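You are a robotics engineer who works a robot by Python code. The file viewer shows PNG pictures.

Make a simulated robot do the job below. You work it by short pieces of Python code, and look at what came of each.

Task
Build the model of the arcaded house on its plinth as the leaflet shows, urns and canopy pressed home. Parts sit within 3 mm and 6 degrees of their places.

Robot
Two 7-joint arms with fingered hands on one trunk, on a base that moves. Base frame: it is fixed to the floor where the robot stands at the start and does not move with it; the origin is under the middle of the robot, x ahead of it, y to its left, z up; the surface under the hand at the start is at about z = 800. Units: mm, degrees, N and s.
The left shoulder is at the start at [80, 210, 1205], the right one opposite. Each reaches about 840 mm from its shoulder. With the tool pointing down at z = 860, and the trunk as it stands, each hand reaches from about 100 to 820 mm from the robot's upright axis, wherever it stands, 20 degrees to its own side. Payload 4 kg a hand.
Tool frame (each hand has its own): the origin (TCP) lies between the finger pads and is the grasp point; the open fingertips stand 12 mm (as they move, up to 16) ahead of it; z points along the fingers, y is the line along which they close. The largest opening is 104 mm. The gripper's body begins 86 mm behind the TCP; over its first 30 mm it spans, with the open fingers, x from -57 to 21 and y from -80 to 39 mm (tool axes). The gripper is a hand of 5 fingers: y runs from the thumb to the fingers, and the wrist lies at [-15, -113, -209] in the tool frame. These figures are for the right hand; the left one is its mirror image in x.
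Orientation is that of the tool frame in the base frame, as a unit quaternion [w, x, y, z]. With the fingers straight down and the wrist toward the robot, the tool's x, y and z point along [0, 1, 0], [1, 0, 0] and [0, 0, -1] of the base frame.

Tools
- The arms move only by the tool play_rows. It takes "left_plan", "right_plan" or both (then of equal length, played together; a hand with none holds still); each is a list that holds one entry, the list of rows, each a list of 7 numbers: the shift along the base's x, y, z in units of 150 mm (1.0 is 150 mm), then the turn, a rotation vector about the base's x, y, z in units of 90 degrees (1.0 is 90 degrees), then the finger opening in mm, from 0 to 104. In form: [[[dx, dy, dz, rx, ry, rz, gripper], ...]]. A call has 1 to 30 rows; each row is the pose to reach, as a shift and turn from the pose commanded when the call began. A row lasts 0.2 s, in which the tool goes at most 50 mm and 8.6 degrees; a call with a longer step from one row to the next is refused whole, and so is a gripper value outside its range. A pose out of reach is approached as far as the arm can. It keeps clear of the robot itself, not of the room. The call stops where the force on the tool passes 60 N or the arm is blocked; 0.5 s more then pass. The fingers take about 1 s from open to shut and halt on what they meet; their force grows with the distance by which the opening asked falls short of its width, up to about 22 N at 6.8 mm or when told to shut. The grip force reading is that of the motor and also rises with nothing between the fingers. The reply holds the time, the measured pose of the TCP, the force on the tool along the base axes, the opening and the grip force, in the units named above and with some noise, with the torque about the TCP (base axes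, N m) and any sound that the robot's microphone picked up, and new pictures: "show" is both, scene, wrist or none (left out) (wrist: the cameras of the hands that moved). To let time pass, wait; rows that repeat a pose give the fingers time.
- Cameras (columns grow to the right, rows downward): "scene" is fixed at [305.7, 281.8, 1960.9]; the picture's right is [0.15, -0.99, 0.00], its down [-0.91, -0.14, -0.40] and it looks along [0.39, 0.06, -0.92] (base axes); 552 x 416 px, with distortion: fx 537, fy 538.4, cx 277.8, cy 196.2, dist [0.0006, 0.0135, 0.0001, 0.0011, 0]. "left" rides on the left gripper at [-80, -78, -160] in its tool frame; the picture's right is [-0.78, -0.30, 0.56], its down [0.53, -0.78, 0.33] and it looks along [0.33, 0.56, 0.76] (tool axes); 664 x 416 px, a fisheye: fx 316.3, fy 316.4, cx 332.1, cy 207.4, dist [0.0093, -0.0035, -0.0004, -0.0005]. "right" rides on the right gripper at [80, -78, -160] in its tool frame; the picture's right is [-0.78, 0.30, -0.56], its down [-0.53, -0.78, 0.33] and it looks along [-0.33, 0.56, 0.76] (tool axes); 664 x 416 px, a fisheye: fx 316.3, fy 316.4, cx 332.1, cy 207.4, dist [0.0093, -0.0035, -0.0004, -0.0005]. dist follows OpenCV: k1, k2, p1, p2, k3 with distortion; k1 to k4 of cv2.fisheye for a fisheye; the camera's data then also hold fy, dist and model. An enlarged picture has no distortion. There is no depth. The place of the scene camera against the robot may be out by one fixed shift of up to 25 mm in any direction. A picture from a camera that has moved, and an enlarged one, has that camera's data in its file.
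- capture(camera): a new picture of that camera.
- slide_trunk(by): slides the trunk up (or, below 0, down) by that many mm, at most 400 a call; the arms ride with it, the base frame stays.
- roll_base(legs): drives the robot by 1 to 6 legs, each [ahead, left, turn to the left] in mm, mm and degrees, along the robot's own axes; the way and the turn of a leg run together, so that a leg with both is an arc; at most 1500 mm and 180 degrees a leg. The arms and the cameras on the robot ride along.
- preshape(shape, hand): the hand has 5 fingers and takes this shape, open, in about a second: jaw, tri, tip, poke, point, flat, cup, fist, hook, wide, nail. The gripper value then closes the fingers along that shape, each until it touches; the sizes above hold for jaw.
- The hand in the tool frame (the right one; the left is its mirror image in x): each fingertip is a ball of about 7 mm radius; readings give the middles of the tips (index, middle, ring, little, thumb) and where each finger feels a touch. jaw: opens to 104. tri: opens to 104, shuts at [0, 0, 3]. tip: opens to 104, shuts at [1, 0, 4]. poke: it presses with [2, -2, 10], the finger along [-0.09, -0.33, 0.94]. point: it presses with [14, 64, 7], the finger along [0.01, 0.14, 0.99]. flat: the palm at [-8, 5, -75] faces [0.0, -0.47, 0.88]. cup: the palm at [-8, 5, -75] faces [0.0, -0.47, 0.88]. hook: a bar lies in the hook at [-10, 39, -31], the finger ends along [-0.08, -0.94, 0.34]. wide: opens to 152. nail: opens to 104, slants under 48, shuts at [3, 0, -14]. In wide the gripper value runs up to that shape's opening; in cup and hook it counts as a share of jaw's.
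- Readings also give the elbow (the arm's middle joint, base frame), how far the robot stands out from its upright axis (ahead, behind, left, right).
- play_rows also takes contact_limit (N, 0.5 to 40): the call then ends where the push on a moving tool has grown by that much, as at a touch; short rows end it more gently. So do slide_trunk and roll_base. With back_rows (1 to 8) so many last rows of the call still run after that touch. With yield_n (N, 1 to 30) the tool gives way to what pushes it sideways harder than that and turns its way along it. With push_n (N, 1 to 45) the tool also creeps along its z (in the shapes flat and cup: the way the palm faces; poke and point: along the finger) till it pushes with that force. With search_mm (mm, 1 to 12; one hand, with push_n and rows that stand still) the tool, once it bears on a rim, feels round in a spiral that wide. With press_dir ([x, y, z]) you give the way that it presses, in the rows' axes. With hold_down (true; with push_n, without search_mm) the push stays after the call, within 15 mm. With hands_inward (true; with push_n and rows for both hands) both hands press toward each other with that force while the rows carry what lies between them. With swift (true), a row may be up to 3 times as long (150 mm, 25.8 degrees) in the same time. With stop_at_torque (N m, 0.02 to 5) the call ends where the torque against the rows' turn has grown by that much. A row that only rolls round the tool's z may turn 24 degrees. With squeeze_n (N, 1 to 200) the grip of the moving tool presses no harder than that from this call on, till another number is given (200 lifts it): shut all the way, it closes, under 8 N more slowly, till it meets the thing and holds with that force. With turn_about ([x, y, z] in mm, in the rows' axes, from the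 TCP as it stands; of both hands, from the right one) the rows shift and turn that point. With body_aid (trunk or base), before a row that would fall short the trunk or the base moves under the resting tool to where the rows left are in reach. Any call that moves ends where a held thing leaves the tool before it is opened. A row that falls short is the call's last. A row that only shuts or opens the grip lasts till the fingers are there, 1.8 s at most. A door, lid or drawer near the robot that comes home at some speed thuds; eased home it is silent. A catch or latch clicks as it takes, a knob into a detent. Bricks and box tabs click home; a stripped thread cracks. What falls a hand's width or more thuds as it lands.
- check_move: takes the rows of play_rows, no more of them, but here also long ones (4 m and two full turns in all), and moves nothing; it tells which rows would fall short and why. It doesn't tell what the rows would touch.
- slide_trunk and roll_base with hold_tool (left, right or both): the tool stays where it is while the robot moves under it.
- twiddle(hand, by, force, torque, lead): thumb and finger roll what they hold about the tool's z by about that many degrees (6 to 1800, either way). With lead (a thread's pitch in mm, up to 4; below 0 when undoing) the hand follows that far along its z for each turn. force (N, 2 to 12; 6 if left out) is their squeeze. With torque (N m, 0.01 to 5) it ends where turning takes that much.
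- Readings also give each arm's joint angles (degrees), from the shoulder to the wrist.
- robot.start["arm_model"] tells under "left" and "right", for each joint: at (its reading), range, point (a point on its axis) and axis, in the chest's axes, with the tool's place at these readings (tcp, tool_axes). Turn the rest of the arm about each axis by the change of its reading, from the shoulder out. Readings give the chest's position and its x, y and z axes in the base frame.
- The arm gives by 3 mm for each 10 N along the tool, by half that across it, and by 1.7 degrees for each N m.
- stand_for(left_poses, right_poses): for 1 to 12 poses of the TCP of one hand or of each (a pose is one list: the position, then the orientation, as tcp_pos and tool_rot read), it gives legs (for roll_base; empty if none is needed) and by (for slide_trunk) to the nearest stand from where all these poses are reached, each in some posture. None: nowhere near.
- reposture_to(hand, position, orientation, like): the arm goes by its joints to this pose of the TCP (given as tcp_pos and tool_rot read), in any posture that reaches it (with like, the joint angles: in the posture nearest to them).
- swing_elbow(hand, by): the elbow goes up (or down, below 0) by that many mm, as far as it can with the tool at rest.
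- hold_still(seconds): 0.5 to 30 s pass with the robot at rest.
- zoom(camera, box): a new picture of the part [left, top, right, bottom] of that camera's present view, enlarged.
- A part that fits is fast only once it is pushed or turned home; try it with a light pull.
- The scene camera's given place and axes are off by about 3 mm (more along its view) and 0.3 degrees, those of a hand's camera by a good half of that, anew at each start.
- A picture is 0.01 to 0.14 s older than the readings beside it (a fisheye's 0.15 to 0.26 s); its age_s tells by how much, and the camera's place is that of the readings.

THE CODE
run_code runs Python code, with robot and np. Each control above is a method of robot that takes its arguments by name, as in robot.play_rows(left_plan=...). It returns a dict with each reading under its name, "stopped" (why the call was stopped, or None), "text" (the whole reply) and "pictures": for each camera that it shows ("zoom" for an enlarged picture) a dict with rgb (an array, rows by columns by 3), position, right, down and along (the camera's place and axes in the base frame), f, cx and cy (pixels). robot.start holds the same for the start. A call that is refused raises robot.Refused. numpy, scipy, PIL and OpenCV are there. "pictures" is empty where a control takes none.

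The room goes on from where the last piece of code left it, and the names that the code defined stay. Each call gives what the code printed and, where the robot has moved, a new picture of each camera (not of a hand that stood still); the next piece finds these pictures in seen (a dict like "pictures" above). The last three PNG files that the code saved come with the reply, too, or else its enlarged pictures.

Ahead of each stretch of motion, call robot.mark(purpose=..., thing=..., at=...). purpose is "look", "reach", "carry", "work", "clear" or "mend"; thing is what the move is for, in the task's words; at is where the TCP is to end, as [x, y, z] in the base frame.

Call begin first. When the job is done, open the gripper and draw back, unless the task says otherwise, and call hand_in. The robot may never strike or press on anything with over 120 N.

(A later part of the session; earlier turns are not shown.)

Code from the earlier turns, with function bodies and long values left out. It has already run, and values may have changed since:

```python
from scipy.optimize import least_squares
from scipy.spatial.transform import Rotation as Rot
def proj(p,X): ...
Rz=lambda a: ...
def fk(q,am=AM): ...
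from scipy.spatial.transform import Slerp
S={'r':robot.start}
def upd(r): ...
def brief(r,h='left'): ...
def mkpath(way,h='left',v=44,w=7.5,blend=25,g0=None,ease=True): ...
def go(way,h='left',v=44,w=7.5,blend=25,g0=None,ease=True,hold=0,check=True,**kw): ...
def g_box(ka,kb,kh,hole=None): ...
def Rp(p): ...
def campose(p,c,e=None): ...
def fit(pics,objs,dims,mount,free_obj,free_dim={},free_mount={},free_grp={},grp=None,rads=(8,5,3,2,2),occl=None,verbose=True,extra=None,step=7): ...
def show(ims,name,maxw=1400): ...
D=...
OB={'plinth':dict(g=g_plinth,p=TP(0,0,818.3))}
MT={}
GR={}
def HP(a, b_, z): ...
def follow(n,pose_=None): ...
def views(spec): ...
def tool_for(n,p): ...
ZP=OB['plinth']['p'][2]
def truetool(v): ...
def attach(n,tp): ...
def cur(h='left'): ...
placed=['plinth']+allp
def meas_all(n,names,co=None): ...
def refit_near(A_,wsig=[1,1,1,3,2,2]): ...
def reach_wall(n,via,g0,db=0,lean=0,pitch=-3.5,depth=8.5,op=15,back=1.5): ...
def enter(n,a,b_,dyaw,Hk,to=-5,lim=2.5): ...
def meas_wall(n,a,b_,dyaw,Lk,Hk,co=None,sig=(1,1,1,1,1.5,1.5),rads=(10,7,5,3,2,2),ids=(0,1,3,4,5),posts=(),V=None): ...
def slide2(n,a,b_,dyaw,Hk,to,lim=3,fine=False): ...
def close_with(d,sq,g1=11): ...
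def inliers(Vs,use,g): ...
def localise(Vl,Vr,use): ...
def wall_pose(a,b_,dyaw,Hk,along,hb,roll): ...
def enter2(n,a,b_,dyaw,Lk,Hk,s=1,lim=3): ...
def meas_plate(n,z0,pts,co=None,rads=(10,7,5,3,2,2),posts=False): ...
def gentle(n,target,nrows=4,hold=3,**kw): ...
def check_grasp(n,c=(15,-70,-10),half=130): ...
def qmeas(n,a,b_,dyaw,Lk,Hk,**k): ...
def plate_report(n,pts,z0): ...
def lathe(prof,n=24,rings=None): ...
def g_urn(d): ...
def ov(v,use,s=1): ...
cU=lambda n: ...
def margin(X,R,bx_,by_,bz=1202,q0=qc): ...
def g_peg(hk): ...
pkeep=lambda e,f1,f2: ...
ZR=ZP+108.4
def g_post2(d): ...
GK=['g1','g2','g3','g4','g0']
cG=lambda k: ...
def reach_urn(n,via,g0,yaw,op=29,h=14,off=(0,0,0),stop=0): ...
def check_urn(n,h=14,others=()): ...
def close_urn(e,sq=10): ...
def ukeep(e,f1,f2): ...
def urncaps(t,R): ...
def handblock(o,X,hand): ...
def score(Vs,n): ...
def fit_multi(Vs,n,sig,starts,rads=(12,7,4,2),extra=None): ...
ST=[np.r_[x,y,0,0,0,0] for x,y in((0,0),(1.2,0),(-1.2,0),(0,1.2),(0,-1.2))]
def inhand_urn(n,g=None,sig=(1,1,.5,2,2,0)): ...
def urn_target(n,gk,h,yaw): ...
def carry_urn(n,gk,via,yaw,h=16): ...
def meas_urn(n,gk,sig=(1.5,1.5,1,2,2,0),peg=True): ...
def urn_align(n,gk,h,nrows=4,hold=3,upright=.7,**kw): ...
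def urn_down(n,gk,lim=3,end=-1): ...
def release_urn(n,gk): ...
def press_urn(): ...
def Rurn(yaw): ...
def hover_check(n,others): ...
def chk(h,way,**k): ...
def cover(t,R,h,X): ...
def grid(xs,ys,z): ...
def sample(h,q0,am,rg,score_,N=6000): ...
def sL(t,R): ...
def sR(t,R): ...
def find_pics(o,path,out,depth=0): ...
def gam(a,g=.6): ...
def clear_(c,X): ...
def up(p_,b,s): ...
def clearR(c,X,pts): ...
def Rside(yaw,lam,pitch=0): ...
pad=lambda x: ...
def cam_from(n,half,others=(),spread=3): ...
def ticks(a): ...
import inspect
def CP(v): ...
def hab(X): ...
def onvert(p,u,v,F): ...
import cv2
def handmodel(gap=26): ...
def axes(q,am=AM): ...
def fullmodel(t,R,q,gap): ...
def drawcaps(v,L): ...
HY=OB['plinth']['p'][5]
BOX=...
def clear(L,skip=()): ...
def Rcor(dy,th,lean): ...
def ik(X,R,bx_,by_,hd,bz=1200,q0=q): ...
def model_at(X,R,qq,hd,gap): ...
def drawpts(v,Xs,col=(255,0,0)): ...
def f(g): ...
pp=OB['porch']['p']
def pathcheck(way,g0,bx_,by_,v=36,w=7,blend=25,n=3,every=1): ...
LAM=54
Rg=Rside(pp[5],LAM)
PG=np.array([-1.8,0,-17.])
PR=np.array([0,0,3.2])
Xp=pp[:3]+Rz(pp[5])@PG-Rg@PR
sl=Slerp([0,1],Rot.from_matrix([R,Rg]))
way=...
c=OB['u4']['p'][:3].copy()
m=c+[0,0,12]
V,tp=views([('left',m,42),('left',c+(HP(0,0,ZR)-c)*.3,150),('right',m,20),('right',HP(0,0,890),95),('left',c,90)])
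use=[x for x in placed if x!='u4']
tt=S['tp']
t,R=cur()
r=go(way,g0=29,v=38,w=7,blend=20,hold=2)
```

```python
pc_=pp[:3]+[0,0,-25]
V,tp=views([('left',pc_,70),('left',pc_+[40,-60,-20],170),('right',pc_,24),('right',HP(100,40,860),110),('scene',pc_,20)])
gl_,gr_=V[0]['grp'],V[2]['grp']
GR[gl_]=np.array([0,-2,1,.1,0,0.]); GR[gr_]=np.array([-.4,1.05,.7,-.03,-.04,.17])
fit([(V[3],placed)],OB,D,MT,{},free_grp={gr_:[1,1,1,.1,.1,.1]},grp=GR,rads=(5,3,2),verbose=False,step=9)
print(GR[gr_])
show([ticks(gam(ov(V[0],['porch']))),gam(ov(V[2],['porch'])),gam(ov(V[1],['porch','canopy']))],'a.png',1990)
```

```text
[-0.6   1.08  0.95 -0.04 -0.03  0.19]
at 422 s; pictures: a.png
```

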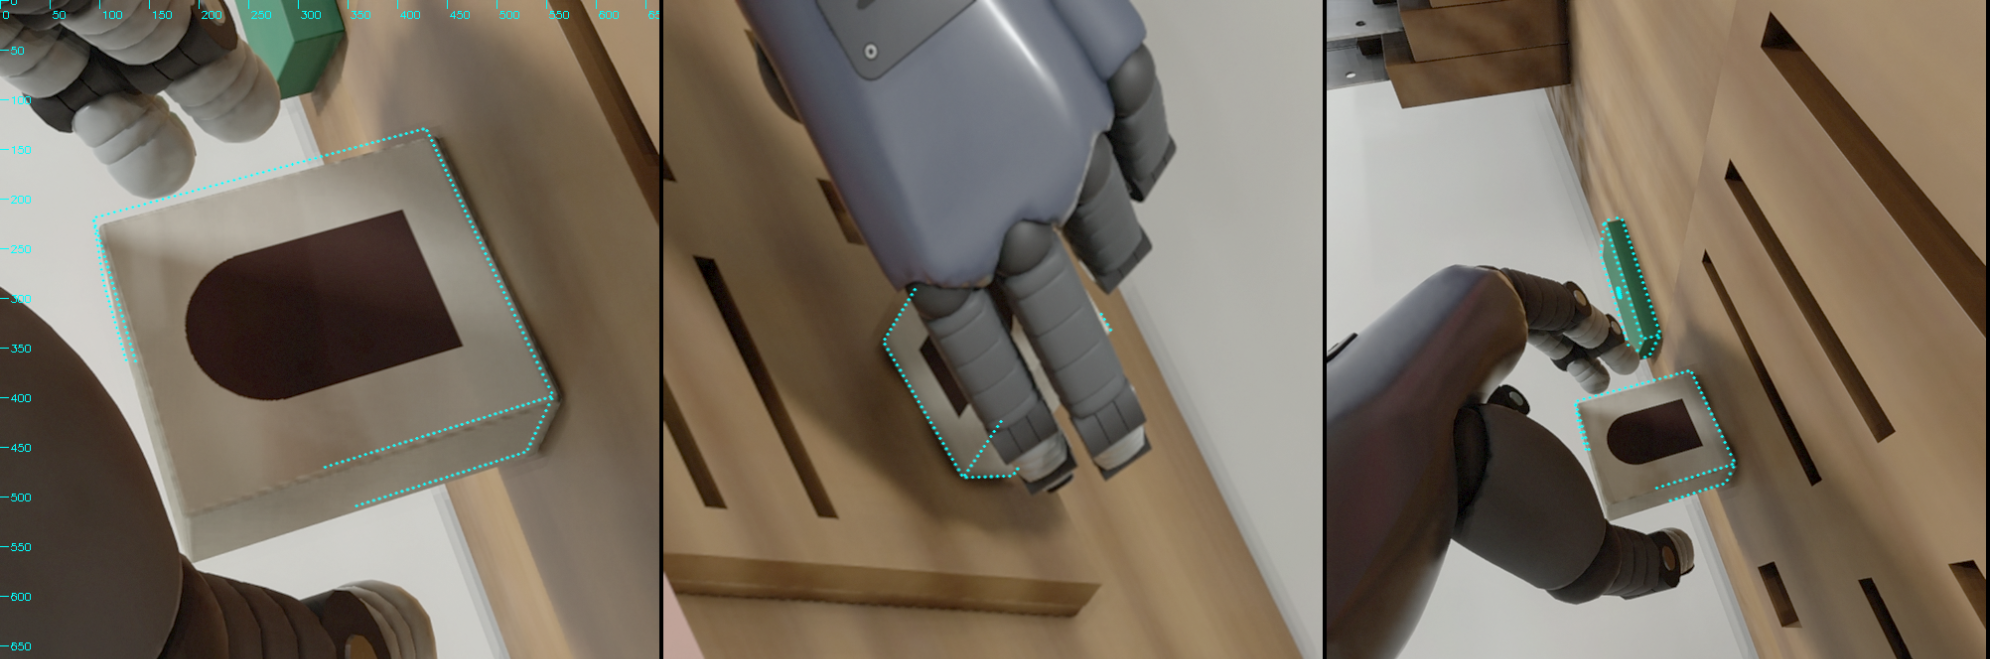

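```python
for v in (V[0],V[1]): v['hand']=urncaps(*tp)+[h_ for h_ in v['hand'] if h_[2]>12 and h_[2]<30]
fit([(V[0],['porch']),(V[1],['canopy'])],OB,D,MT,{},free_grp={gl_:[2,2,2,.15,.15,.15]},grp=GR,rads=(14,8,5,3,2),step=7)
tt=truetool(V[0]); S['tp']=tt; S['tpt']=S['r']['time']
e=pp[:3]+Rz(pp[5])@PG-(tt[0]+tt[1]@PR); print(GR[gl_],'needed',e,Rz(-pp[5])@e)
T_=np.array(S['r']['left_fingertips']); print([np.round(Rz(-pp[5])@(tt[0]+tt[1]@x-pp[:3]),1) for x in T_[[0,1,4]]])
im=gam(ov(V[2],['porch'])).copy(); c_=CP(V[2])
for x in T_[[0,1]]:
    X=tt[0]+tt[1]@x; u,v_=proj(c_,X)[0]; cv2.circle(im,(int(u),int(v_)),int(7*c_['f']/np.linalg.norm(X-c_['position'])),(255,0,0),1)
show([gam(ov(V[0],['porch'])),im],'a.png')
```

```text
fit n 292 found 0.58 med 0.44 px
   grp left_119 [ 0.9  -1.59  4.37  0.09 -0.3  -0.1 ]
[ 0.9  -1.59  4.37  0.09 -0.3  -0.1 ] needed [-3.45  0.56  1.43] [-3.26  1.26  1.43]
[array([ -2.8, -39.7, -25.6]), array([  7.5, -41.3, -12.2]), array([  1.5,  40.1, -18.2])]
at 422 s; pictures: a.png
```

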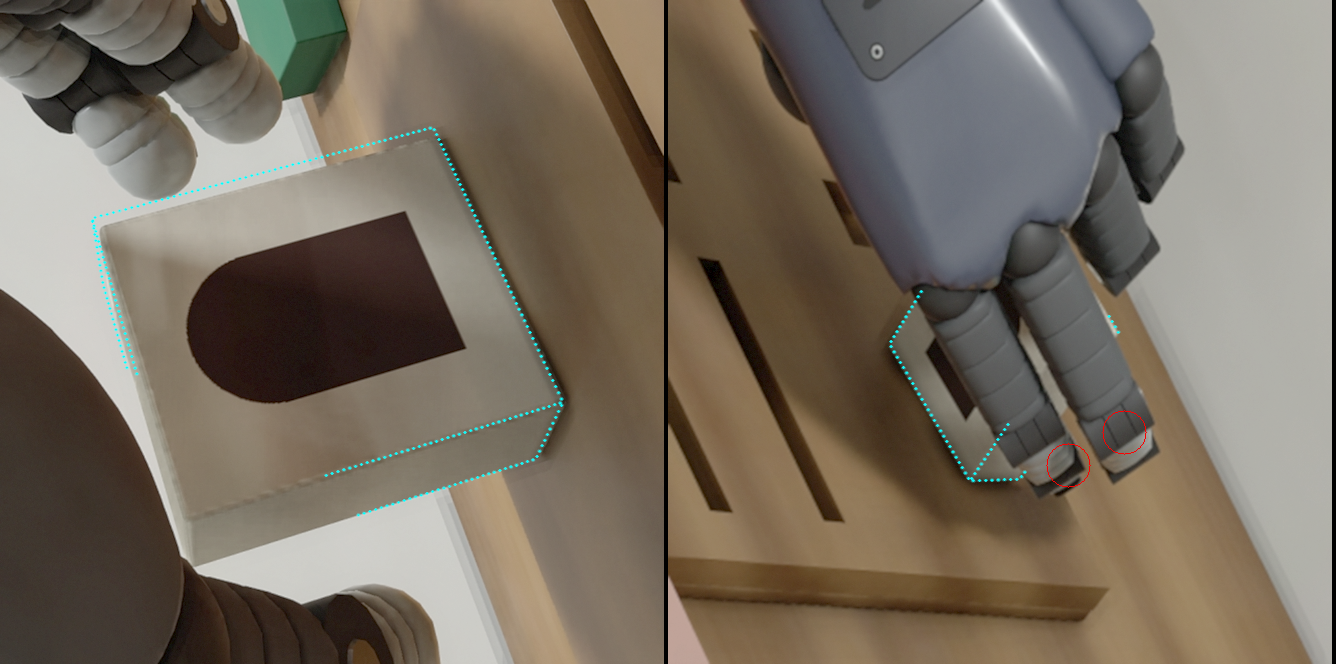

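```python
def pcorner(p,sa,sb,low,H=None): return p[:3]+Rp(p)@[sa*10,sb*22,-(H or D['poh'])*low]
ob=[((-1,-1,0),(101,229)),((-1,-1,1),(437,135)),((-1,1,1),(562,403)),((-1,1,0),(185,516)),((1,1,0),(196,565)),((1,1,1),(543,458))]
g0_=np.array([0,-2,1,.1,0,0.])
def f(x):
    c=campose(V[0],MT['left'],x[:6]); p=pp.copy(); p[5]+=x[7]; res=[]
    for s_,uv in ob: res+=list((proj(c,pcorner(p,*s_,H=x[6]))[0]-uv)/2.)
    return np.r_[res,(x[:3]-g0_[:3])/2,(x[3:6]-g0_[3:])/.15,(x[6]-51)/1.,x[7]/1.]
s=least_squares(f,np.r_[g0_,51,0]); print(s.x,np.round(s.fun[:12]*2,1))
GR[gl_]=s.x[:6]; tt=truetool(V[0]); S['tp']=tt; S['tpt']=S['r']['time']
e=pp[:3]+Rz(pp[5])@PG-(tt[0]+tt[1]@PR); print('needed',e,Rz(-pp[5])@e)
print([np.round(Rz(-pp[5])@(tt[0]+tt[1]@x-pp[:3]),1) for x in T_[[0,1,4]]])
im=gam(ov(V[2],['porch'])).copy()
for x in T_[[0,1]]:
    X=tt[0]+tt[1]@x; u,v_=proj(c_,X)[0]; cv2.circle(im,(int(u),int(v_)),int(7*c_['f']/np.linalg.norm(X-c_['position'])),(255,0,0),1)
show([gam(ov(V[0],['porch'])),im,gam(ov(V[1],['porch','canopy']))],'a.png',1990)
```

```text
[-0.53 -3.24 -1.34  0.11 -0.12 -0.   51.54  0.86] [ 0.7 -2.5 -0.1  0.9  2.8 -2.8  3.2  1.7 -3.1  2.9 -4.1 -0.4]
needed [ 2.39  0.19 -0.02] [ 2.37 -0.31 -0.02]
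[array([ -8.4, -38.1, -24.3]), array([  1.8, -39.7, -10.9]), array([ -4.2,  41.7, -16.6])]
at 422 s; pictures: a.png
```

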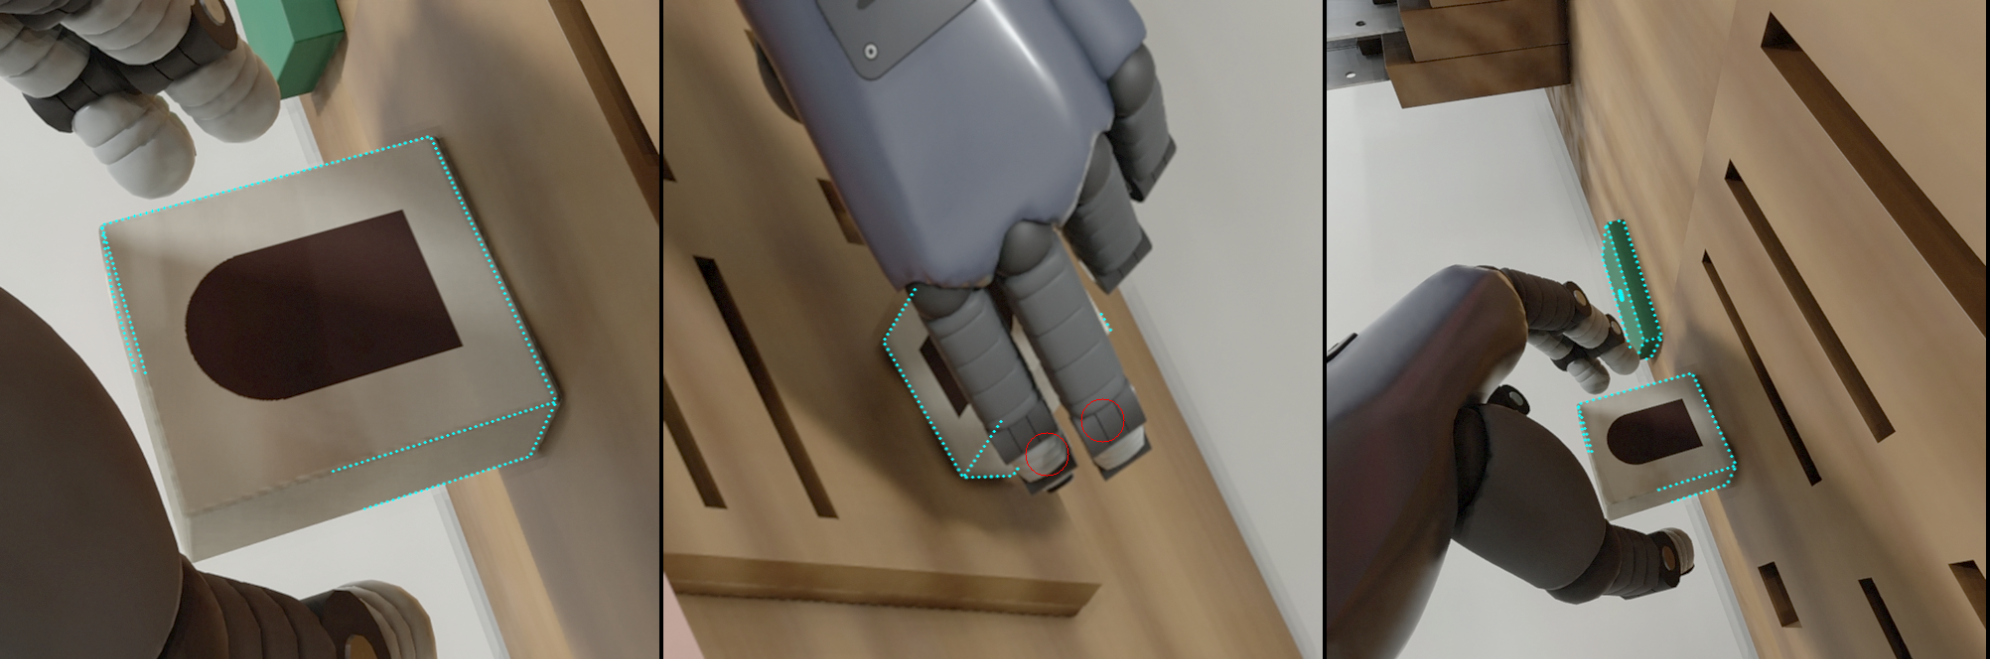

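```python
D['poh']=51.5
v=list(np.array([1.0,0.5,0.2])/150)
robot.mark(purpose='reach',thing='porch',at=list(Xp))
r=upd(robot.play_rows(left_plan=[[v+[0,0,0,54],v+[0,0,0,0],v+[0,0,0,0],v+[0,0,0,0]]],squeeze_n=12)); brief(r); print(r['left_fingertips'])
V,tp=views([('left',pc_,70),('right',pc_,24),('scene',pc_,20)])
GR[V[0]['grp']]=(GR[gl_]*.65+np.array([.9,-1.59,4.37,.09,-.3,-.1])*.35); GR[V[1]['grp']]=GR[gr_].copy()
for v_ in V: v_['hand']=urncaps(*tp)
show([ticks(gam(ov(V[0],['porch']))),gam(ov(V[1],['porch']))],'a.png',1990)
```

```text
t 424.6 stop None | rpy [ 54.11   0.46 -78.03] | tcp_pos=[977.2, 224.1, 849.0] contact_force=[-0.1, -0.8, -0.7] moment=[-0.03, 0.01, 0.01] finger_gap=38.4 finger_force=12.2 joint angles=[32.3, 57.4, -75.6, 48.7, 95.0, -22.0, -110.8]
   >> left_touch: [[-9.4, 20.2, 4.7], [9.1, 20.2, 3.5], -, -, [0.5, -23.7, 3.3]]
[[-8.7, 25.2, 3.3], [8.7, 25.2, 4.2], [25.2, -6.9, -62.9], [36.2, -8.5, -68.5], [0.0, -28.1, 2.6]]
at 425 s; pictures: scene, left, a.png
```

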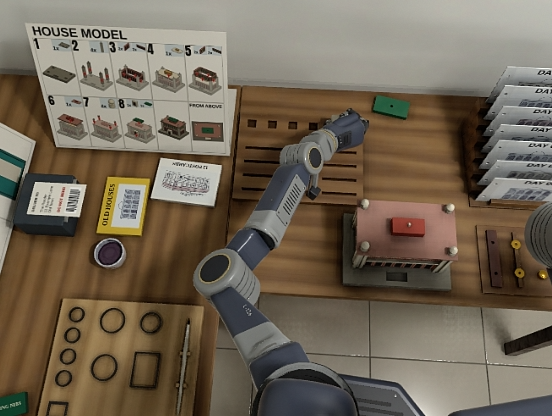

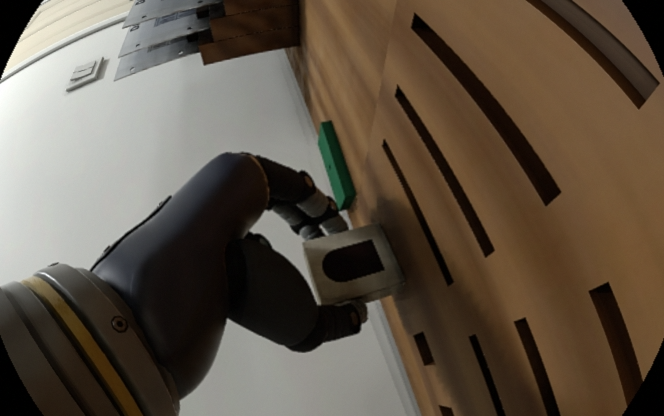

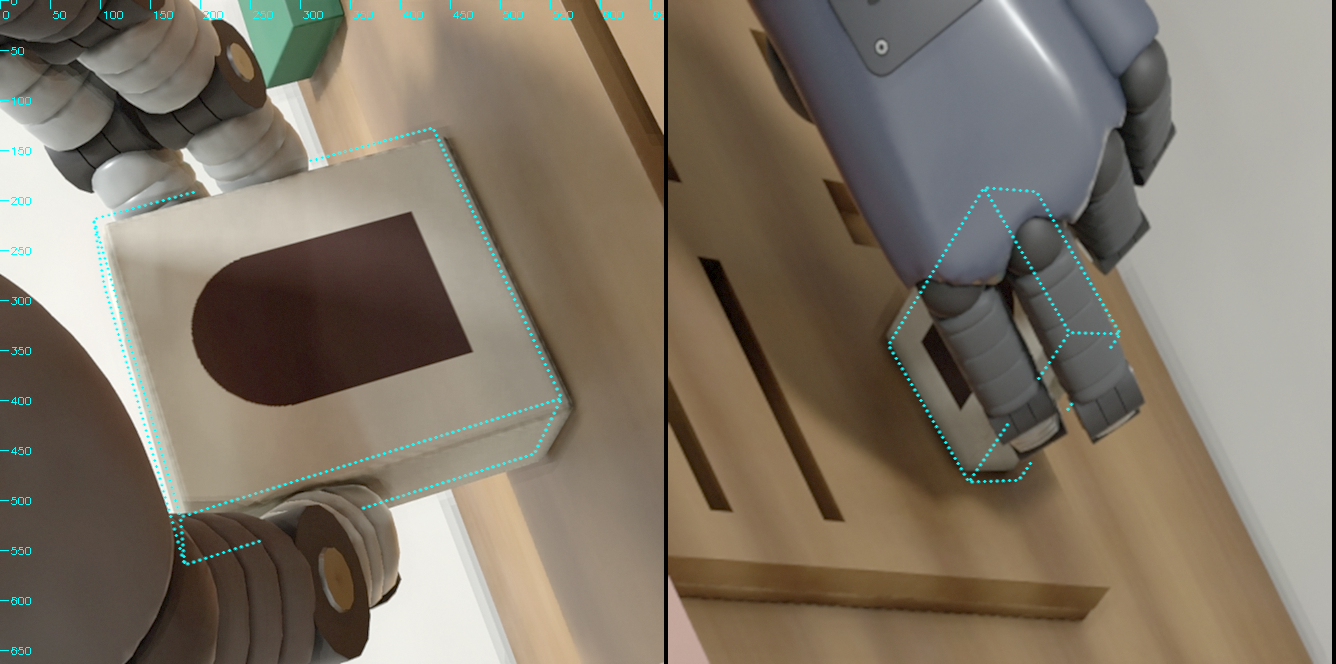

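```python
tt=truetool(V[0]); S['tp']=tt; S['tpt']=S['r']['time']
OB['porch']['p'][:3]+=Rz(pp[5])@[0,1.7,0]; attach('porch',tt); print(OB['porch']['inhand'])
def ptarget(da,h): return np.r_[HP(D['sa']+da,0,ZP+h+D['poh']),0,0,HY]
th_,Rh=tool_for('porch',ptarget(-3,7)); t,R=cur(); print(hab(th_))
_fm=fullmodel
def fullmodel(t,R,q,gap):
    L=_fm(t,R,q,gap)
    if HELD:
        a,B=OB[HELD]['inhand']
        for p0_,p1_,r_ in HCAP[HELD]: L.append((t+R@(a+B@p0_),t+R@(a+B@p1_),r_,'held'))
    return L
HCAP={'porch':[(np.array([0,sb,-8.]),np.array([0,sb,-43.]),12) for sb in(-14,14)]}; HELD='porch'
sl=Slerp([0,1],Rot.from_matrix([R,Rh]))
way=[(t+[0,0,38],R,0),(HP(90,172,900),sl(.4).as_matrix(),0),(HP(-100,160,895),sl(.8).as_matrix(),0),(HP(-118,60,882),Rh,0),(th_+Rz(HY)@[-22,0,8],Rh,0),(th_,Rh,0)]
pathcheck([(a,b,44) for a,b,c in way],44,231,36,v=38,blend=30)
print(robot.check_move(left_plan=[mkpath(way,'left',38,7,30,0,True)])['text'])
```

```text
(array([15.46, -3.03, -5.81]), array([[ 0.59, -0.  ,  0.81],
       [-0.  , -1.  , -0.  ],
       [ 0.81,  0.  , -0.59]]))
[-76.4  -2.9 862.3]
[287.4 122.6 863.2] 44 0.0 {('held', 'parts rack'): 12, ('held', 'table'): 24, ('hand', 'parts rack'): 36}
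[279.4 124.6 885. ] 44 0.0 {('held', 'parts rack'): 34, ('held', 'table'): 46, ('hand', 'parts rack'): 58}
[246.  133.  889.4] 44 0.0 {('held', 'parts rack'): 38, ('held', 'table'): 51, ('hand', 'parts rack'): 62}
[210.5 141.9 891.8] 44 0.0 {('held', 'parts rack'): 41, ('held', 'table'): 53, ('hand', 'roof'): 64}
[174.9 150.8 894.2] 44 0.0 {('hand', 'roof'): 40, ('held', 'parts rack'): 43, ('hand', 'u1'): 47}
[139.4 159.6 896.6] 44 0.0 {('hand', 'roof'): 21, ('hand', 'u1'): 29, ('hand', 'body'): 34}
[103.9 168.4 899. ] 44 0.0 {('hand', 'roof'): 11, ('hand', 'body'): 20, ('hand', 'u1'): 20}
[ 67.7 170.6 899.4] 44 0.0 {('hand', 'roof'): 7, ('hand', 'u1'): 13, ('hand', 'body'): 14}
[ 31.2 168.3 898.5] 44 0.0 {('hand', 'roof'): 5, ('hand', 'body'): 12, ('hand', 'u1'): 22}
[ -5.3 166.  897.5] 44 0.0 {('hand', 'roof'): 3, ('hand', 'body'): 10, ('hand', 'u4'): 11}
[-41.9 163.7 896.5] 44 0.0 {('hand', 'roof'): 2, ('hand', 'u4'): 10, ('hand', 'body'): 13}
[-78.3 161.3 895.6] 44 0.0 {('hand', 'roof'): 21, ('hand', 'u4'): 31, ('hand', 'body'): 32}
[-102.3  145.1  893.1] 44 0.0 {('hand', 'roof'): 35, ('held', 'plinth'): 40, ('hand', 'body'): 42}
[-109.   109.8  888.5] 44 0.0 {('held', 'plinth'): 34, ('held', 'floor'): 39, ('held', 'roof'): 40}
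[-115.2   74.2  883.8] 44 1.3 {('held', 'plinth'): 33, ('held', 'floor'): 45, ('held', 'table'): 45}
[-111.5   39.2  878.1] 44 0.0 {('held', 'plinth'): 26, ('held', 'table'): 39, ('hand', 'floor'): 41}
[-100.8    7.9  871.9] 44 0.0 {('held', 'plinth'): 16, ('hand', 'floor'): 29, ('held', 'floor'): 30}
[-86.4  -2.3 866. ] 44 0.0 {('held', 'plinth'): 7, ('hand', 'floor'): 15, ('held', 'floor'): 16}
[-76.4  -2.9 862.3] 44 0.0 {('held', 'plinth'): 3, ('hand', 'floor'): 5, ('held', 'floor'): 6}
every row is in reach
left fingertips at the last pose, as now bent (base frame): [[627.0, 42.0, 854.0], [638.0, 43.0, 868.0], [590.0, 70.0, 921.0], [592.0, 72.0, 933.0], [627.0, 96.0, 862.0]]
at 425 s; pictures: scene
```

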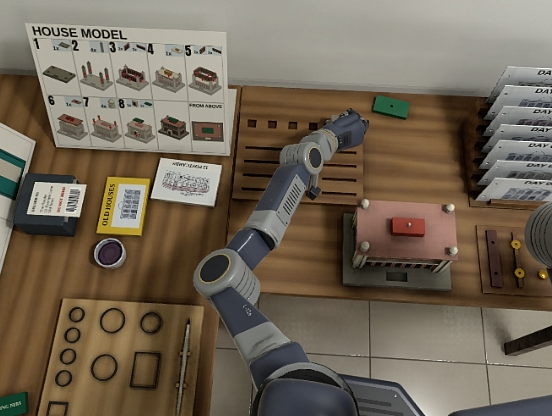

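```python
def pathcheck(way,g0,bx_,by_,v=36,w=7,blend=25,n=2,every=1):
    t,R=cur(); rows=mkpath(way,'left',v,w,blend,g0,True); qq=np.array(S['r']['left_joint angles'])
    for rw in rows[::every]:
        Xi=t+np.array(rw[:3])*150; Ri=Rot.from_rotvec(np.array(rw[3:6])*90,degrees=True).as_matrix()@R
        qq,e=ik(Xi,Ri,bx_,by_,0,1202,qq); c=clear(model_at(Xi,Ri,qq,0,rw[6])); x,Rr,pts=fk(qq)
        print(hab(Xi),round(e,1),np.round(qq),'el',np.round(pts[3]+[bx_,by_+6,1202]),{k_:round(float(v)) for k_,v in sorted(c.items(),key=lambda x:x[1])[:n]})
Rm=Rside(HY-8,LAM)
way=[(t+[0,0,38],R,0),(HP(130,200,888),sl(.6).as_matrix(),0),(HP(-85,200,882),Rm,0),(HP(-108,110,878),Rm,0),(th_+Rz(HY)@[-24,12,9],Rh,0),(th_,Rh,0)]
pathcheck([(a,b,44) for a,b,c in way],44,231,36,v=36,blend=30)
print(robot.check_move(left_plan=[mkpath(way,'left',36,7,30,0,True)])['text'])
```

```text
[287.4 122.6 862.3] 0.0 [  31.   59.  -76.   48.   94.  -22. -108.] el [ 517.  398. 1044.] {('held', 'parts rack'): 11, ('held', 'table'): 24}
[281.7 125.4 883.4] 0.0 [  34.   61.  -79.   53.   90.  -22. -101.] el [ 514.  412. 1055.] {('held', 'parts rack'): 32, ('held', 'table'): 45}
[253.9 139.1 886.9] 0.0 [ 41.  60. -82.  62.  86. -23. -96.] el [ 490.  436. 1051.] {('held', 'parts rack'): 36, ('held', 'table'): 48}
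[223.3 154.2 887.2] 0.0 [ 49.  59. -86.  70.  83. -24. -94.] el [ 461.  456. 1045.] {('held', 'parts rack'): 36, ('held', 'table'): 48}
[192.6 169.2 887.4] 0.0 [ 57.  57. -88.  78.  82. -25. -94.] el [ 430.  472. 1040.] {('held', 'parts rack'): 36, ('held', 'table'): 49}
[161.9 184.3 887.7] 0.0 [ 64.  56. -91.  84.  82. -27. -96.] el [ 398.  483. 1035.] {('held', 'parts rack'): 37, ('held', 'table'): 49}
[130.9 197.6 887.8] 0.0 [ 72.  55. -95.  90.  83. -28. -99.] el [ 364.  491. 1031.] {('held', 'parts rack'): 37, ('held', 'table'): 49}
[ 97.3 200.  887.1] 0.0 [  80.   54.  -99.   96.   84.  -29. -102.] el [ 333.  494. 1029.] {('held', 'parts rack'): 36, ('hand', 'roof'): 40}
[ 63.2 200.  886.1] 0.0 [  87.   54. -104.  101.   86.  -30. -105.] el [ 302.  496. 1030.] {('held', 'parts rack'): 35, ('hand', 'roof'): 38}
[ 29.  200.  885.2] 0.0 [  88.   67. -117.  106.  102.  -16. -113.] el [ 299.  531. 1096.] {('held', 'parts rack'): 34, ('hand', 'roof'): 39}
[ -5.1 200.  884.2] 0.0 [  90.   75. -124.  111.  126.  -10. -136.] el [ 290.  543. 1134.] {('hand', 'roof'): 40, ('held', 'table'): 45}
[-39.2 200.  883.3] 0.0 [  96.   76. -129.  115.  139.  -10. -153.] el [ 264.  542. 1145.] {('hand', 'roof'): 42, ('held', 'table'): 44}
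[-72.7 199.2 882.3] 0.0 [ 103.   76. -132.  119.  136.  -14. -155.] el [ 227.  534. 1142.] {('held', 'table'): 43, ('hand', 'roof'): 55}
[-90.6 178.1 881. ] 0.0 [ 103.   76. -136.  122.  132.   -9. -154.] el [ 228.  534. 1142.] {('held', 'table'): 42, ('held', 'plinth'): 50}
[-99.1 145.  879.6] 0.0 [  95.   76. -141.  125.  124.    3. -145.] el [ 270.  543. 1145.] {('held', 'plinth'): 27, ('hand', 'floor'): 38}
[-106.3  111.7  878. ] 0.0 [  86.   74. -145.  127.  134.   16. -154.] el [ 319.  544. 1138.] {('held', 'plinth'): 24, ('held', 'floor'): 38}
[-105.6   77.9  875.9] 0.0 [  73.   71. -146.  128.  140.   31. -155.] el [ 382.  530. 1121.] {('held', 'plinth'): 20, ('held', 'floor'): 34}
[-103.    44.   873.6] 0.0 [  59.   67. -143.  127.  145.   45. -154.] el [ 443.  499. 1101.] {('held', 'plinth'): 18, ('held', 'floor'): 32}
[-98.2  14.  870.7] 0.0 [  48.   64. -139.  124.  150.   55. -153.] el [ 485.  463. 1084.] {('held', 'plinth'): 13, ('hand', 'floor'): 27}
[-85.1   1.6 865.6] 0.0 [  44.   63. -136.  121.  153.   55. -153.] el [ 497.  450. 1081.] {('held', 'plinth'): 7, ('hand', 'floor'): 13}
[-76.4  -2.9 862.3] 0.0 [  42.   63. -134.  119.  154.   54. -153.] el [ 501.  446. 1081.] {('held', 'plinth'): 3, ('hand', 'floor'): 5}
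every row is in reach
left fingertips at the last pose, as now bent (base frame): [[627.0, 42.0, 854.0], [638.0, 43.0, 868.0], [590.0, 70.0, 921.0], [592.0, 72.0, 933.0], [627.0, 96.0, 862.0]]
at 425 s; pictures: scene
```

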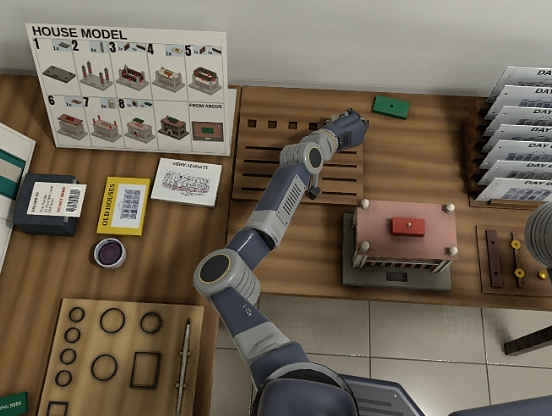

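```python
for Rm1,Rm2 in [(Rside(HY+12,40),Rside(HY+15,42)),(Rside(HY+18,48),Rside(HY+22,50))]:
    way=[(t+[0,0,38],R,0),(HP(130,200,890),Rm1,0),(HP(-80,200,885),Rm2,0),(HP(-110,105,882),Rm2,0),(th_+Rz(HY)@[-26,14,10],Rside(HY+3,LAM-1),0),(th_,Rh,0)]
    pathcheck([(a,b,44) for a,b,c in way],44,231,36,v=36,blend=30)
    c_=robot.check_move(left_plan=[mkpath(way,'left',36,7,30,0,True)]); print(c_['text'],c_.keys())
```

```text
[287.4 122.6 862.2] 0.0 [  31.   59.  -76.   48.   94.  -22. -108.] el [ 517.  398. 1044.] {('held', 'parts rack'): 11, ('held', 'table'): 23}
[281.8 125.4 883.5] 0.0 [ 34.  61. -79.  53.  90. -23. -99.] el [ 515.  412. 1057.] {('held', 'parts rack'): 32, ('held', 'table'): 45}
[254.1 139.  887.3] 0.0 [ 40.  62. -83.  62.  82. -24. -87.] el [ 496.  436. 1060.] {('held', 'parts rack'): 36, ('held', 'table'): 48}
[223.6 154.  888. ] 0.0 [ 47.  61. -86.  70.  76. -27. -79.] el [ 474.  456. 1059.] {('held', 'parts rack'): 37, ('held', 'table'): 49}
[193.  169.  888.6] 0.0 [ 53.  61. -88.  77.  73. -30. -73.] el [ 450.  472. 1057.] {('held', 'parts rack'): 37, ('held', 'table'): 49}
[162.4 184.1 889.3] 0.0 [ 59.  61. -90.  84.  71. -34. -69.] el [ 425.  486. 1057.] {('held', 'parts rack'): 38, ('held', 'table'): 50}
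[131.5 197.5 889.8] 0.0 [ 65.  61. -92.  90.  70. -37. -66.] el [ 399.  497. 1056.] {('held', 'parts rack'): 38, ('held', 'table'): 51}
[ 98.  200.  889.2] 0.0 [ 72.  59. -95.  97.  65. -38. -63.] el [ 369.  501. 1049.] {('held', 'parts rack'): 38, ('hand', 'roof'): 38}
[ 64.  200.  888.4] 0.0 [ 79.  56. -99. 105.  60. -39. -60.] el [ 337.  502. 1040.] {('hand', 'roof'): 35, ('held', 'parts rack'): 37}
[ 30.  200.  887.6] 0.0 [  87.   55. -104.  112.   55.  -39.  -58.] el [ 303.  499. 1034.] {('hand', 'roof'): 35, ('held', 'parts rack'): 37}
[ -4.  200.  886.8] 0.0 [  88.   68. -116.  118.   44.  -27.  -38.] el [ 299.  532. 1098.] {('hand', 'roof'): 35, ('hand', 'body'): 39}
[-38. 200. 886.] 0.0 [  89.   77. -126.  124.   21.  -22.  -12.] el [ 297.  545. 1145.] {('hand', 'roof'): 35, ('hand', 'body'): 40}
[-70.9 198.5 885.2] 0.0 [  92.   80. -133.  129.    1.  -22.    7.] el [ 286.  548. 1165.] {('hand', 'roof'): 36, ('hand', 'u4'): 45}
[-87.9 175.1 884.2] 0.0 [  91.   76. -136.  132.   -6.  -29.    9.] el [ 292.  545. 1145.] {('hand', 'roof'): 28, ('hand', 'u4'): 37}
[-98.1 142.7 883.2] 0.0 [  88.   68. -138.  134.   -6.  -38.    5.] el [ 302.  534. 1102.] {('hand', 'roof'): 25, ('hand', 'floor'): 29}
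[-107.5  110.1  882. ] 0.0 [  83.   61. -139.  135.  -11.  -47.    6.] el [ 330.  519. 1070.] {('held', 'plinth'): 29, ('hand', 'floor'): 29}
[-107.7   76.6  879.1] 0.0 [  71.   59. -140.  132.  -19.  -53.   13.] el [ 382.  506. 1062.] {('held', 'plinth'): 26, ('hand', 'floor'): 31}
[-105.    42.8  875.6] 0.0 [  61.   57. -139.  129.  -24.  -55.   16.] el [ 422.  485. 1052.] {('held', 'plinth'): 21, ('hand', 'floor'): 30}
[-99.   13.6 871.3] 0.0 [  55.   54. -137.  125.  -26.  -55.   14.] el [ 440.  466. 1039.] {('held', 'plinth'): 14, ('hand', 'floor'): 26}
[-85.    1.8 865.6] 0.0 [  56.   52. -134.  121.  -24.  -50.    9.] el [ 433.  461. 1028.] {('held', 'plinth'): 7, ('hand', 'floor'): 13}
[-76.4  -2.9 862.3] 0.0 [  57.   50. -132.  119.  -23.  -46.    5.] el [ 424.  459. 1019.] {('held', 'plinth'): 3, ('hand', 'floor'): 5}
every row is in reach
left fingertips at the last pose, as now bent (base frame): [[627.0, 42.0, 854.0], [638.0, 43.0, 868.0], [590.0, 70.0, 921.0], [592.0, 72.0, 933.0], [627.0, 96.0, 862.0]] dict_keys(['stopped', 'text', 'every row is in reach', 'left fingertips at the last pose, as now bent (base frame)', 'pictures'])
[287.4 122.6 862.3] 0.0 [  31.   59.  -76.   48.   94.  -22. -108.] el [ 517.  398. 1044.] {('held', 'parts rack'): 11, ('held', 'table'): 24}
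[281.6 125.5 883.6] 0.0 [ 34.  61. -79.  53.  89. -22. -98.] el [ 515.  413. 1056.] {('held', 'parts rack'): 32, ('held', 'table'): 45}
[253.7 139.2 887.3] 0.0 [ 41.  60. -82.  63.  75. -23. -83.] el [ 492.  434. 1051.] {('held', 'parts rack'): 36, ('held', 'table'): 48}
[223.  154.3 888. ] 0.0 [ 48.  57. -83.  73.  63. -27. -72.] el [ 462.  448. 1036.] {('held', 'parts rack'): 37, ('held', 'table'): 49}
[192.2 169.4 888.6] 0.0 [ 54.  53. -83.  81.  55. -31. -66.] el [ 431.  455. 1020.] {('held', 'parts rack'): 37, ('held', 'table'): 50}
[161.4 184.5 889.3] 0.0 [ 61.  50. -85.  89.  49. -35. -62.] el [ 400.  459. 1007.] {('held', 'parts rack'): 38, ('held', 'table'): 50}
[130.3 197.8 889.8] 0.0 [ 69.  46. -87.  96.  45. -38. -60.] el [369. 460. 996.] {('held', 'parts rack'): 38, ('hand', 'roof'): 46}
[ 96.5 200.  889.2] 0.0 [ 77.  43. -92. 103.  41. -40. -59.] el [335. 454. 983.] {('hand', 'roof'): 37, ('held', 'parts rack'): 38}
[ 62.3 200.  888.4] 0.0 [  87.   40. -100.  110.   37.  -41.  -58.] el [300. 447. 975.] {('hand', 'roof'): 34, ('hand', 'body'): 37}
[ 28.1 200.  887.6] 0.0 [  89.   56. -114.  116.   22.  -32.  -31.] el [ 296.  503. 1040.] {('hand', 'roof'): 34, ('held', 'parts rack'): 37}
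[ -6.1 200.  886.8] 0.0 [  88.   66. -125.  122.    1.  -30.   -3.] el [ 300.  530. 1092.] {('hand', 'roof'): 34, ('hand', 'body'): 37}
[-40.4 200.  885.9] 0.0 [  90.   71. -134.  127.  -15.  -33.   14.] el [ 293.  539. 1118.] {('hand', 'roof'): 34, ('hand', 'body'): 37}
[-72.9 197.8 885.1] 0.0 [  92.   74. -142.  131.  -29.  -37.   24.] el [ 288.  542. 1133.] {('hand', 'roof'): 34, ('hand', 'u4'): 43}
[-88.7 172.5 884.1] 0.0 [  89.   69. -146.  133.  -31.  -45.   22.] el [ 301.  536. 1109.] {('hand', 'roof'): 24, ('hand', 'u4'): 34}
[-99.  139.8 883.1] 1.7 [  81.   63. -147.  134.  -31.  -56.   22.] el [ 343.  524. 1082.] {('hand', 'roof'): 24, ('hand', 'floor'): 28}
[-108.   107.2  881.8] 0.0 [  64.   62. -147.  133.  -32.  -70.   30.] el [ 418.  500. 1076.] {('held', 'plinth'): 27, ('hand', 'floor'): 28}
[-107.5   74.5  878.8] 0.0 [  57.   60. -144.  131.  -30.  -69.   28.] el [ 445.  482. 1069.] {('held', 'plinth'): 24, ('hand', 'floor'): 29}
[-104.9   41.9  875.5] 0.0 [  54.   58. -141.  128.  -29.  -63.   23.] el [ 451.  472. 1057.] {('held', 'plinth'): 20, ('hand', 'floor'): 29}
[-99.1  13.6 871.3] 0.0 [  54.   55. -137.  125.  -27.  -56.   16.] el [ 448.  463. 1043.] {('held', 'plinth'): 14, ('hand', 'floor'): 26}
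[-85.1   1.8 865.6] 0.0 [  56.   52. -134.  121.  -25.  -50.   10.] el [ 435.  461. 1029.] {('held', 'plinth'): 7, ('hand', 'floor'): 13}
[-76.4  -2.9 862.3] 0.0 [  57.   50. -132.  119.  -23.  -46.    5.] el [ 425.  459. 1020.] {('held', 'plinth'): 3, ('hand', 'floor'): 5}
every row is in reach
left fingertips at the last pose, as now bent (base frame): [[627.0, 42.0, 854.0], [638.0, 43.0, 868.0], [590.0, 70.0, 921.0], [592.0, 72.0, 933.0], [627.0, 96.0, 862.0]] dict_keys(['stopped', 'text', 'every row is in reach', 'left fingertips at the last pose, as now bent (base frame)', 'pictures'])
at 425 s; pictures: scene
```

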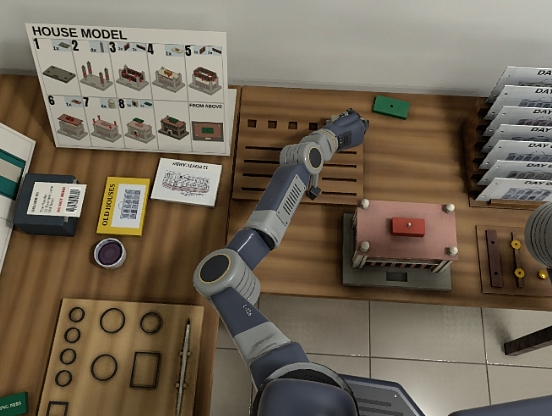

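```python
Rm1,Rm2=Rside(HY+12,40),Rside(HY+15,42)
th_,Rh=tool_for('porch',ptarget(-6,8))
way=[(t+[0,0,38],R,0),(HP(130,200,890),Rm1,0),(HP(-80,200,885),Rm2,0),(HP(-112,105,883),Rm2,0),(th_+Rz(HY)@[-25,14,10],Rside(HY+3,LAM-1),0),(th_,Rh,0)]
robot.mark(purpose='carry',thing='porch into its slot',at=list(tool_for('porch',ptarget(0,-10))[0]))
r=go(way,g0=0,v=34,w=7,blend=30,hold=3); print(r['left_elbow'],r['left_fingertips'])
```

```text
t 429.7 stop None | rpy [ 53.97   0.32 -84.82] | tcp_pos=[623.9, 65.8, 866.5] contact_force=[-0.6, 0.3, -0.6] moment=[-0.02, -0.05, 0.01] finger_gap=37.6 finger_force=11.4 joint angles=[73.9, 41.0, -135.7, 121.8, -17.2, -41.5, -14.1]
   >> left_touch: [[-9.8, 20.5, 4.1], [9.0, 19.3, 3.7], -, -, [-0.8, -24.0, 2.8]]
[355.5, 447.5, 985.6] [[-8.7, 25.2, 3.3], [8.7, 25.2, 4.2], [25.3, -3.8, -64.5], [36.7, -6.4, -70.5], [-1.0, -29.0, 2.5]]
at 430 s; pictures: scene, left
```

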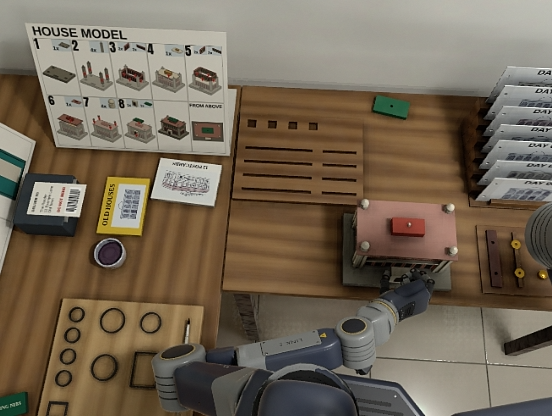

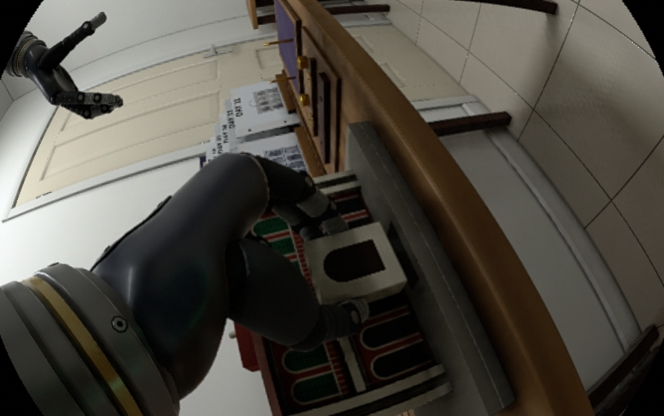

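```python
def meas_porch(dofit=True,sig=(1.5,1.5,1.5,1.5,1.5,1.5)):
    n='porch'; follow(n); c=OB[n]['p'][:3]+[0,0,-32]
    V,tp=views([('left',c,72),('left',HP(-60,0,850),170),('right',c,26),('right',HP(0,0,880),95),('scene',c,18),('scene',HP(-20,0,880),70)])
    localise([V[1]],[V[3]],placed); tt=S['tp']; follow(n,tt)
    hc=urncaps(*tt)
    V[0]['hand']=hc+[(tt[0]+tt[1]@[0,-45,-22],tt[0]+tt[1]@[-2,-45,-60],12),(tt[0]+tt[1]@[-2,-45,-60],tt[0]+tt[1]@[0,-40,-95],21)]
    V[2]['hand']=V[4]['hand']=[(a,b,r_) for a,b,r_,nm in _fm(*tt,np.array(S['r']['left_joint angles']),38) if nm=='hand']
    if dofit:
        print(fit_multi([V[0],V[2],V[4]],n,sig,ST,rads=(14,8,4,2))); attach(n,tt)
    p=OB[n]['p']; bot=p[:3]+Rp(p)@[0,0,-D['poh']]; hb=hab(bot)
    print('bottom da,db,h',np.round([hb[0]-D['sa'],hb[1],hb[2]-ZP],2),'rot',Rot.from_matrix(Rz(-HY)@Rp(p)).as_rotvec(degrees=True),'grp',GR[V[0]['grp']],GR[V[2]['grp']])
    show([ticks(gam(ov(V[0],[n,'plinth']))),ticks(gam(ov(V[2],[n,'plinth']))),gam(ov(V[4],[n,'plinth']))],'a.png',1990)
    show([gam(ov(V[1],placed,1)),gam(ov(V[3],placed,1))],'b.png',1990); return V
V=meas_porch()
```

```text
(np.float64(175.16895223206456), 374)
bottom da,db,h [-6.37  0.9  10.26] rot [-0.46  0.14 -0.56] grp [-2.31 -1.18  2.37  0.14 -0.08  0.  ] [-0.41  0.7   1.11 -0.04 -0.03  0.14]
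at 430 s; pictures: a.png, b.png
```

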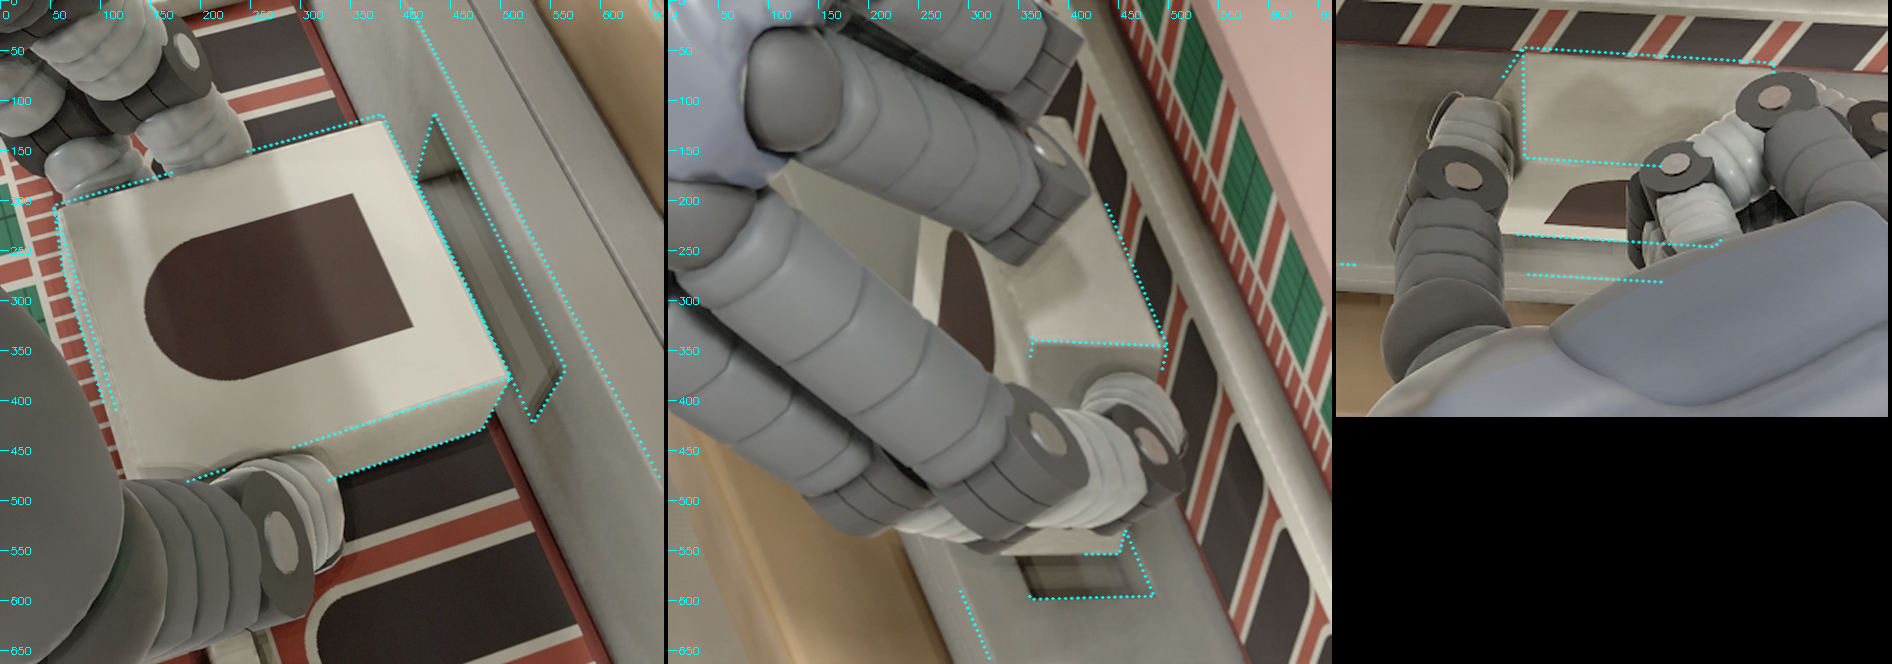

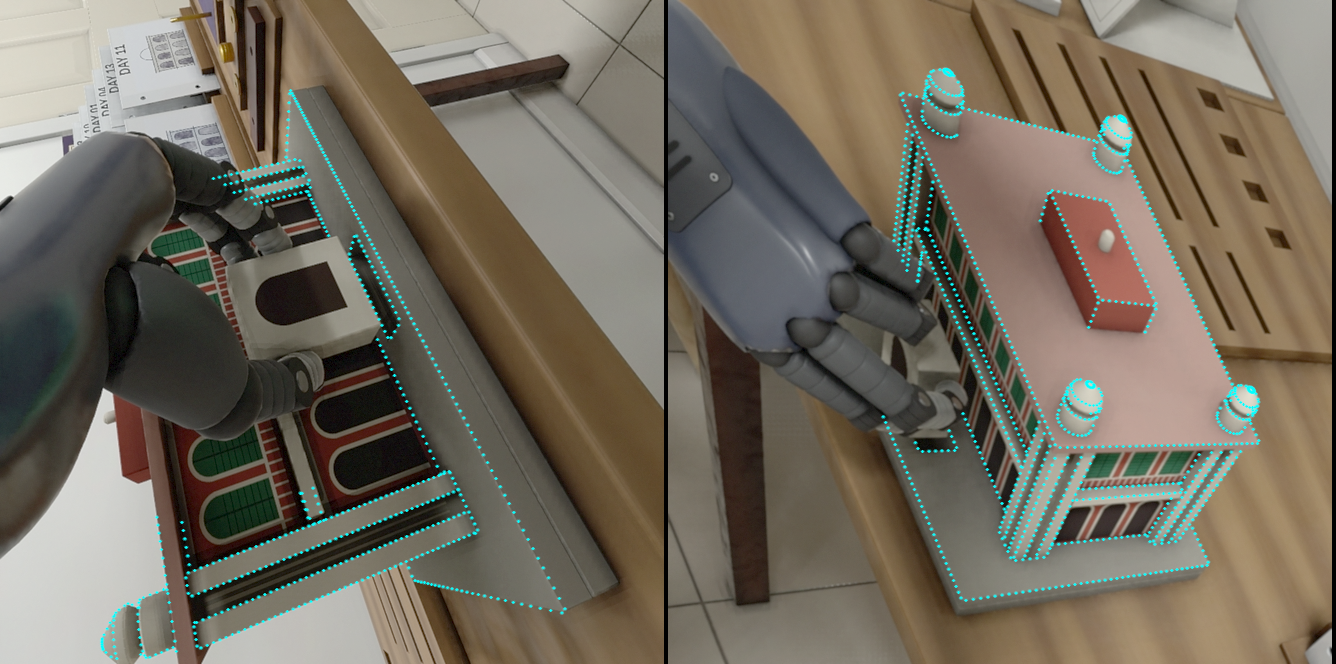

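```python
for ph in (50,50.5,51,51.5):
    D['poh']=ph; p0=OB['porch']['p'].copy(); sc=fit_multi([V[0],V[2],V[4]],'porch',(1.5,1.5,1.5,1.5,1.5,1.5),ST,rads=(8,4,2)); p=OB['porch']['p']; bot=p[:3]+Rp(p)@[0,0,-ph]
    print(ph,sc,np.round(hab(bot)-[D['sa'],0,ZP],2),Rot.from_matrix(Rz(-HY)@Rp(p)).as_rotvec(degrees=True)); OB['porch']['p'][:]=p0
```

```text
50 (np.float64(168.54128365406774), 376) [-6.87  1.1  11.76] [-0.26 -0.51 -0.68]
50.5 (np.float64(191.3469229615527), 379) [-6.67  1.1  11.16] [-0.34 -0.66 -0.69]
51 (np.float64(218.98084625732065), 377) [-6.47  1.   10.56] [-0.52 -0.56 -0.33]
51.5 (np.float64(204.43518595757004), 375) [-6.37  1.   10.26] [-0.31 -0.58 -0.41]
at 430 s; pictures: none, as the robot has not moved
```

```python
D['poh']=51.0; fit_multi([V[0],V[2],V[4]],'porch',(1.5,1.5,1.5,1.5,1.5,1.5),ST,rads=(8,4,2)); attach('porch',S['tp'])
robot.mark(purpose='carry',thing='porch into its slot',at=list(tool_for('porch',ptarget(0,-10))[0]))
r=gentle('porch',ptarget(0,2.8))
V=meas_porch()
```

```text
corr [ 6.95 -0.7  -7.73  0.47  0.61  0.33]
t 431.2 stop None | rpy [ 53.58   0.9  -84.41] | tcp_pos=[631.8, 65.1, 856.9] contact_force=[-0.1, 0.5, -0.6] moment=[0.0, 0.04, 0.0] finger_gap=37.6 finger_force=11.4 joint angles=[72.8, 40.1, -134.5, 119.8, -17.0, -41.2, -14.2]
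   >> left_touch: [[-9.2, 20.5, 4.1], [7.9, 20.8, 3.5], -, -, [-0.4, -24.5, 3.5]]
(np.float64(180.45433320394426), 361)
bottom da,db,h [-0.07  0.9   2.26] rot [-0.    0.15 -0.37] grp [-0.92 -1.32  1.44  0.14 -0.08  0.02] [-0.51  0.81  1.02 -0.04 -0.02  0.14]
at 431 s; pictures: scene, left, a.png, b.png
```

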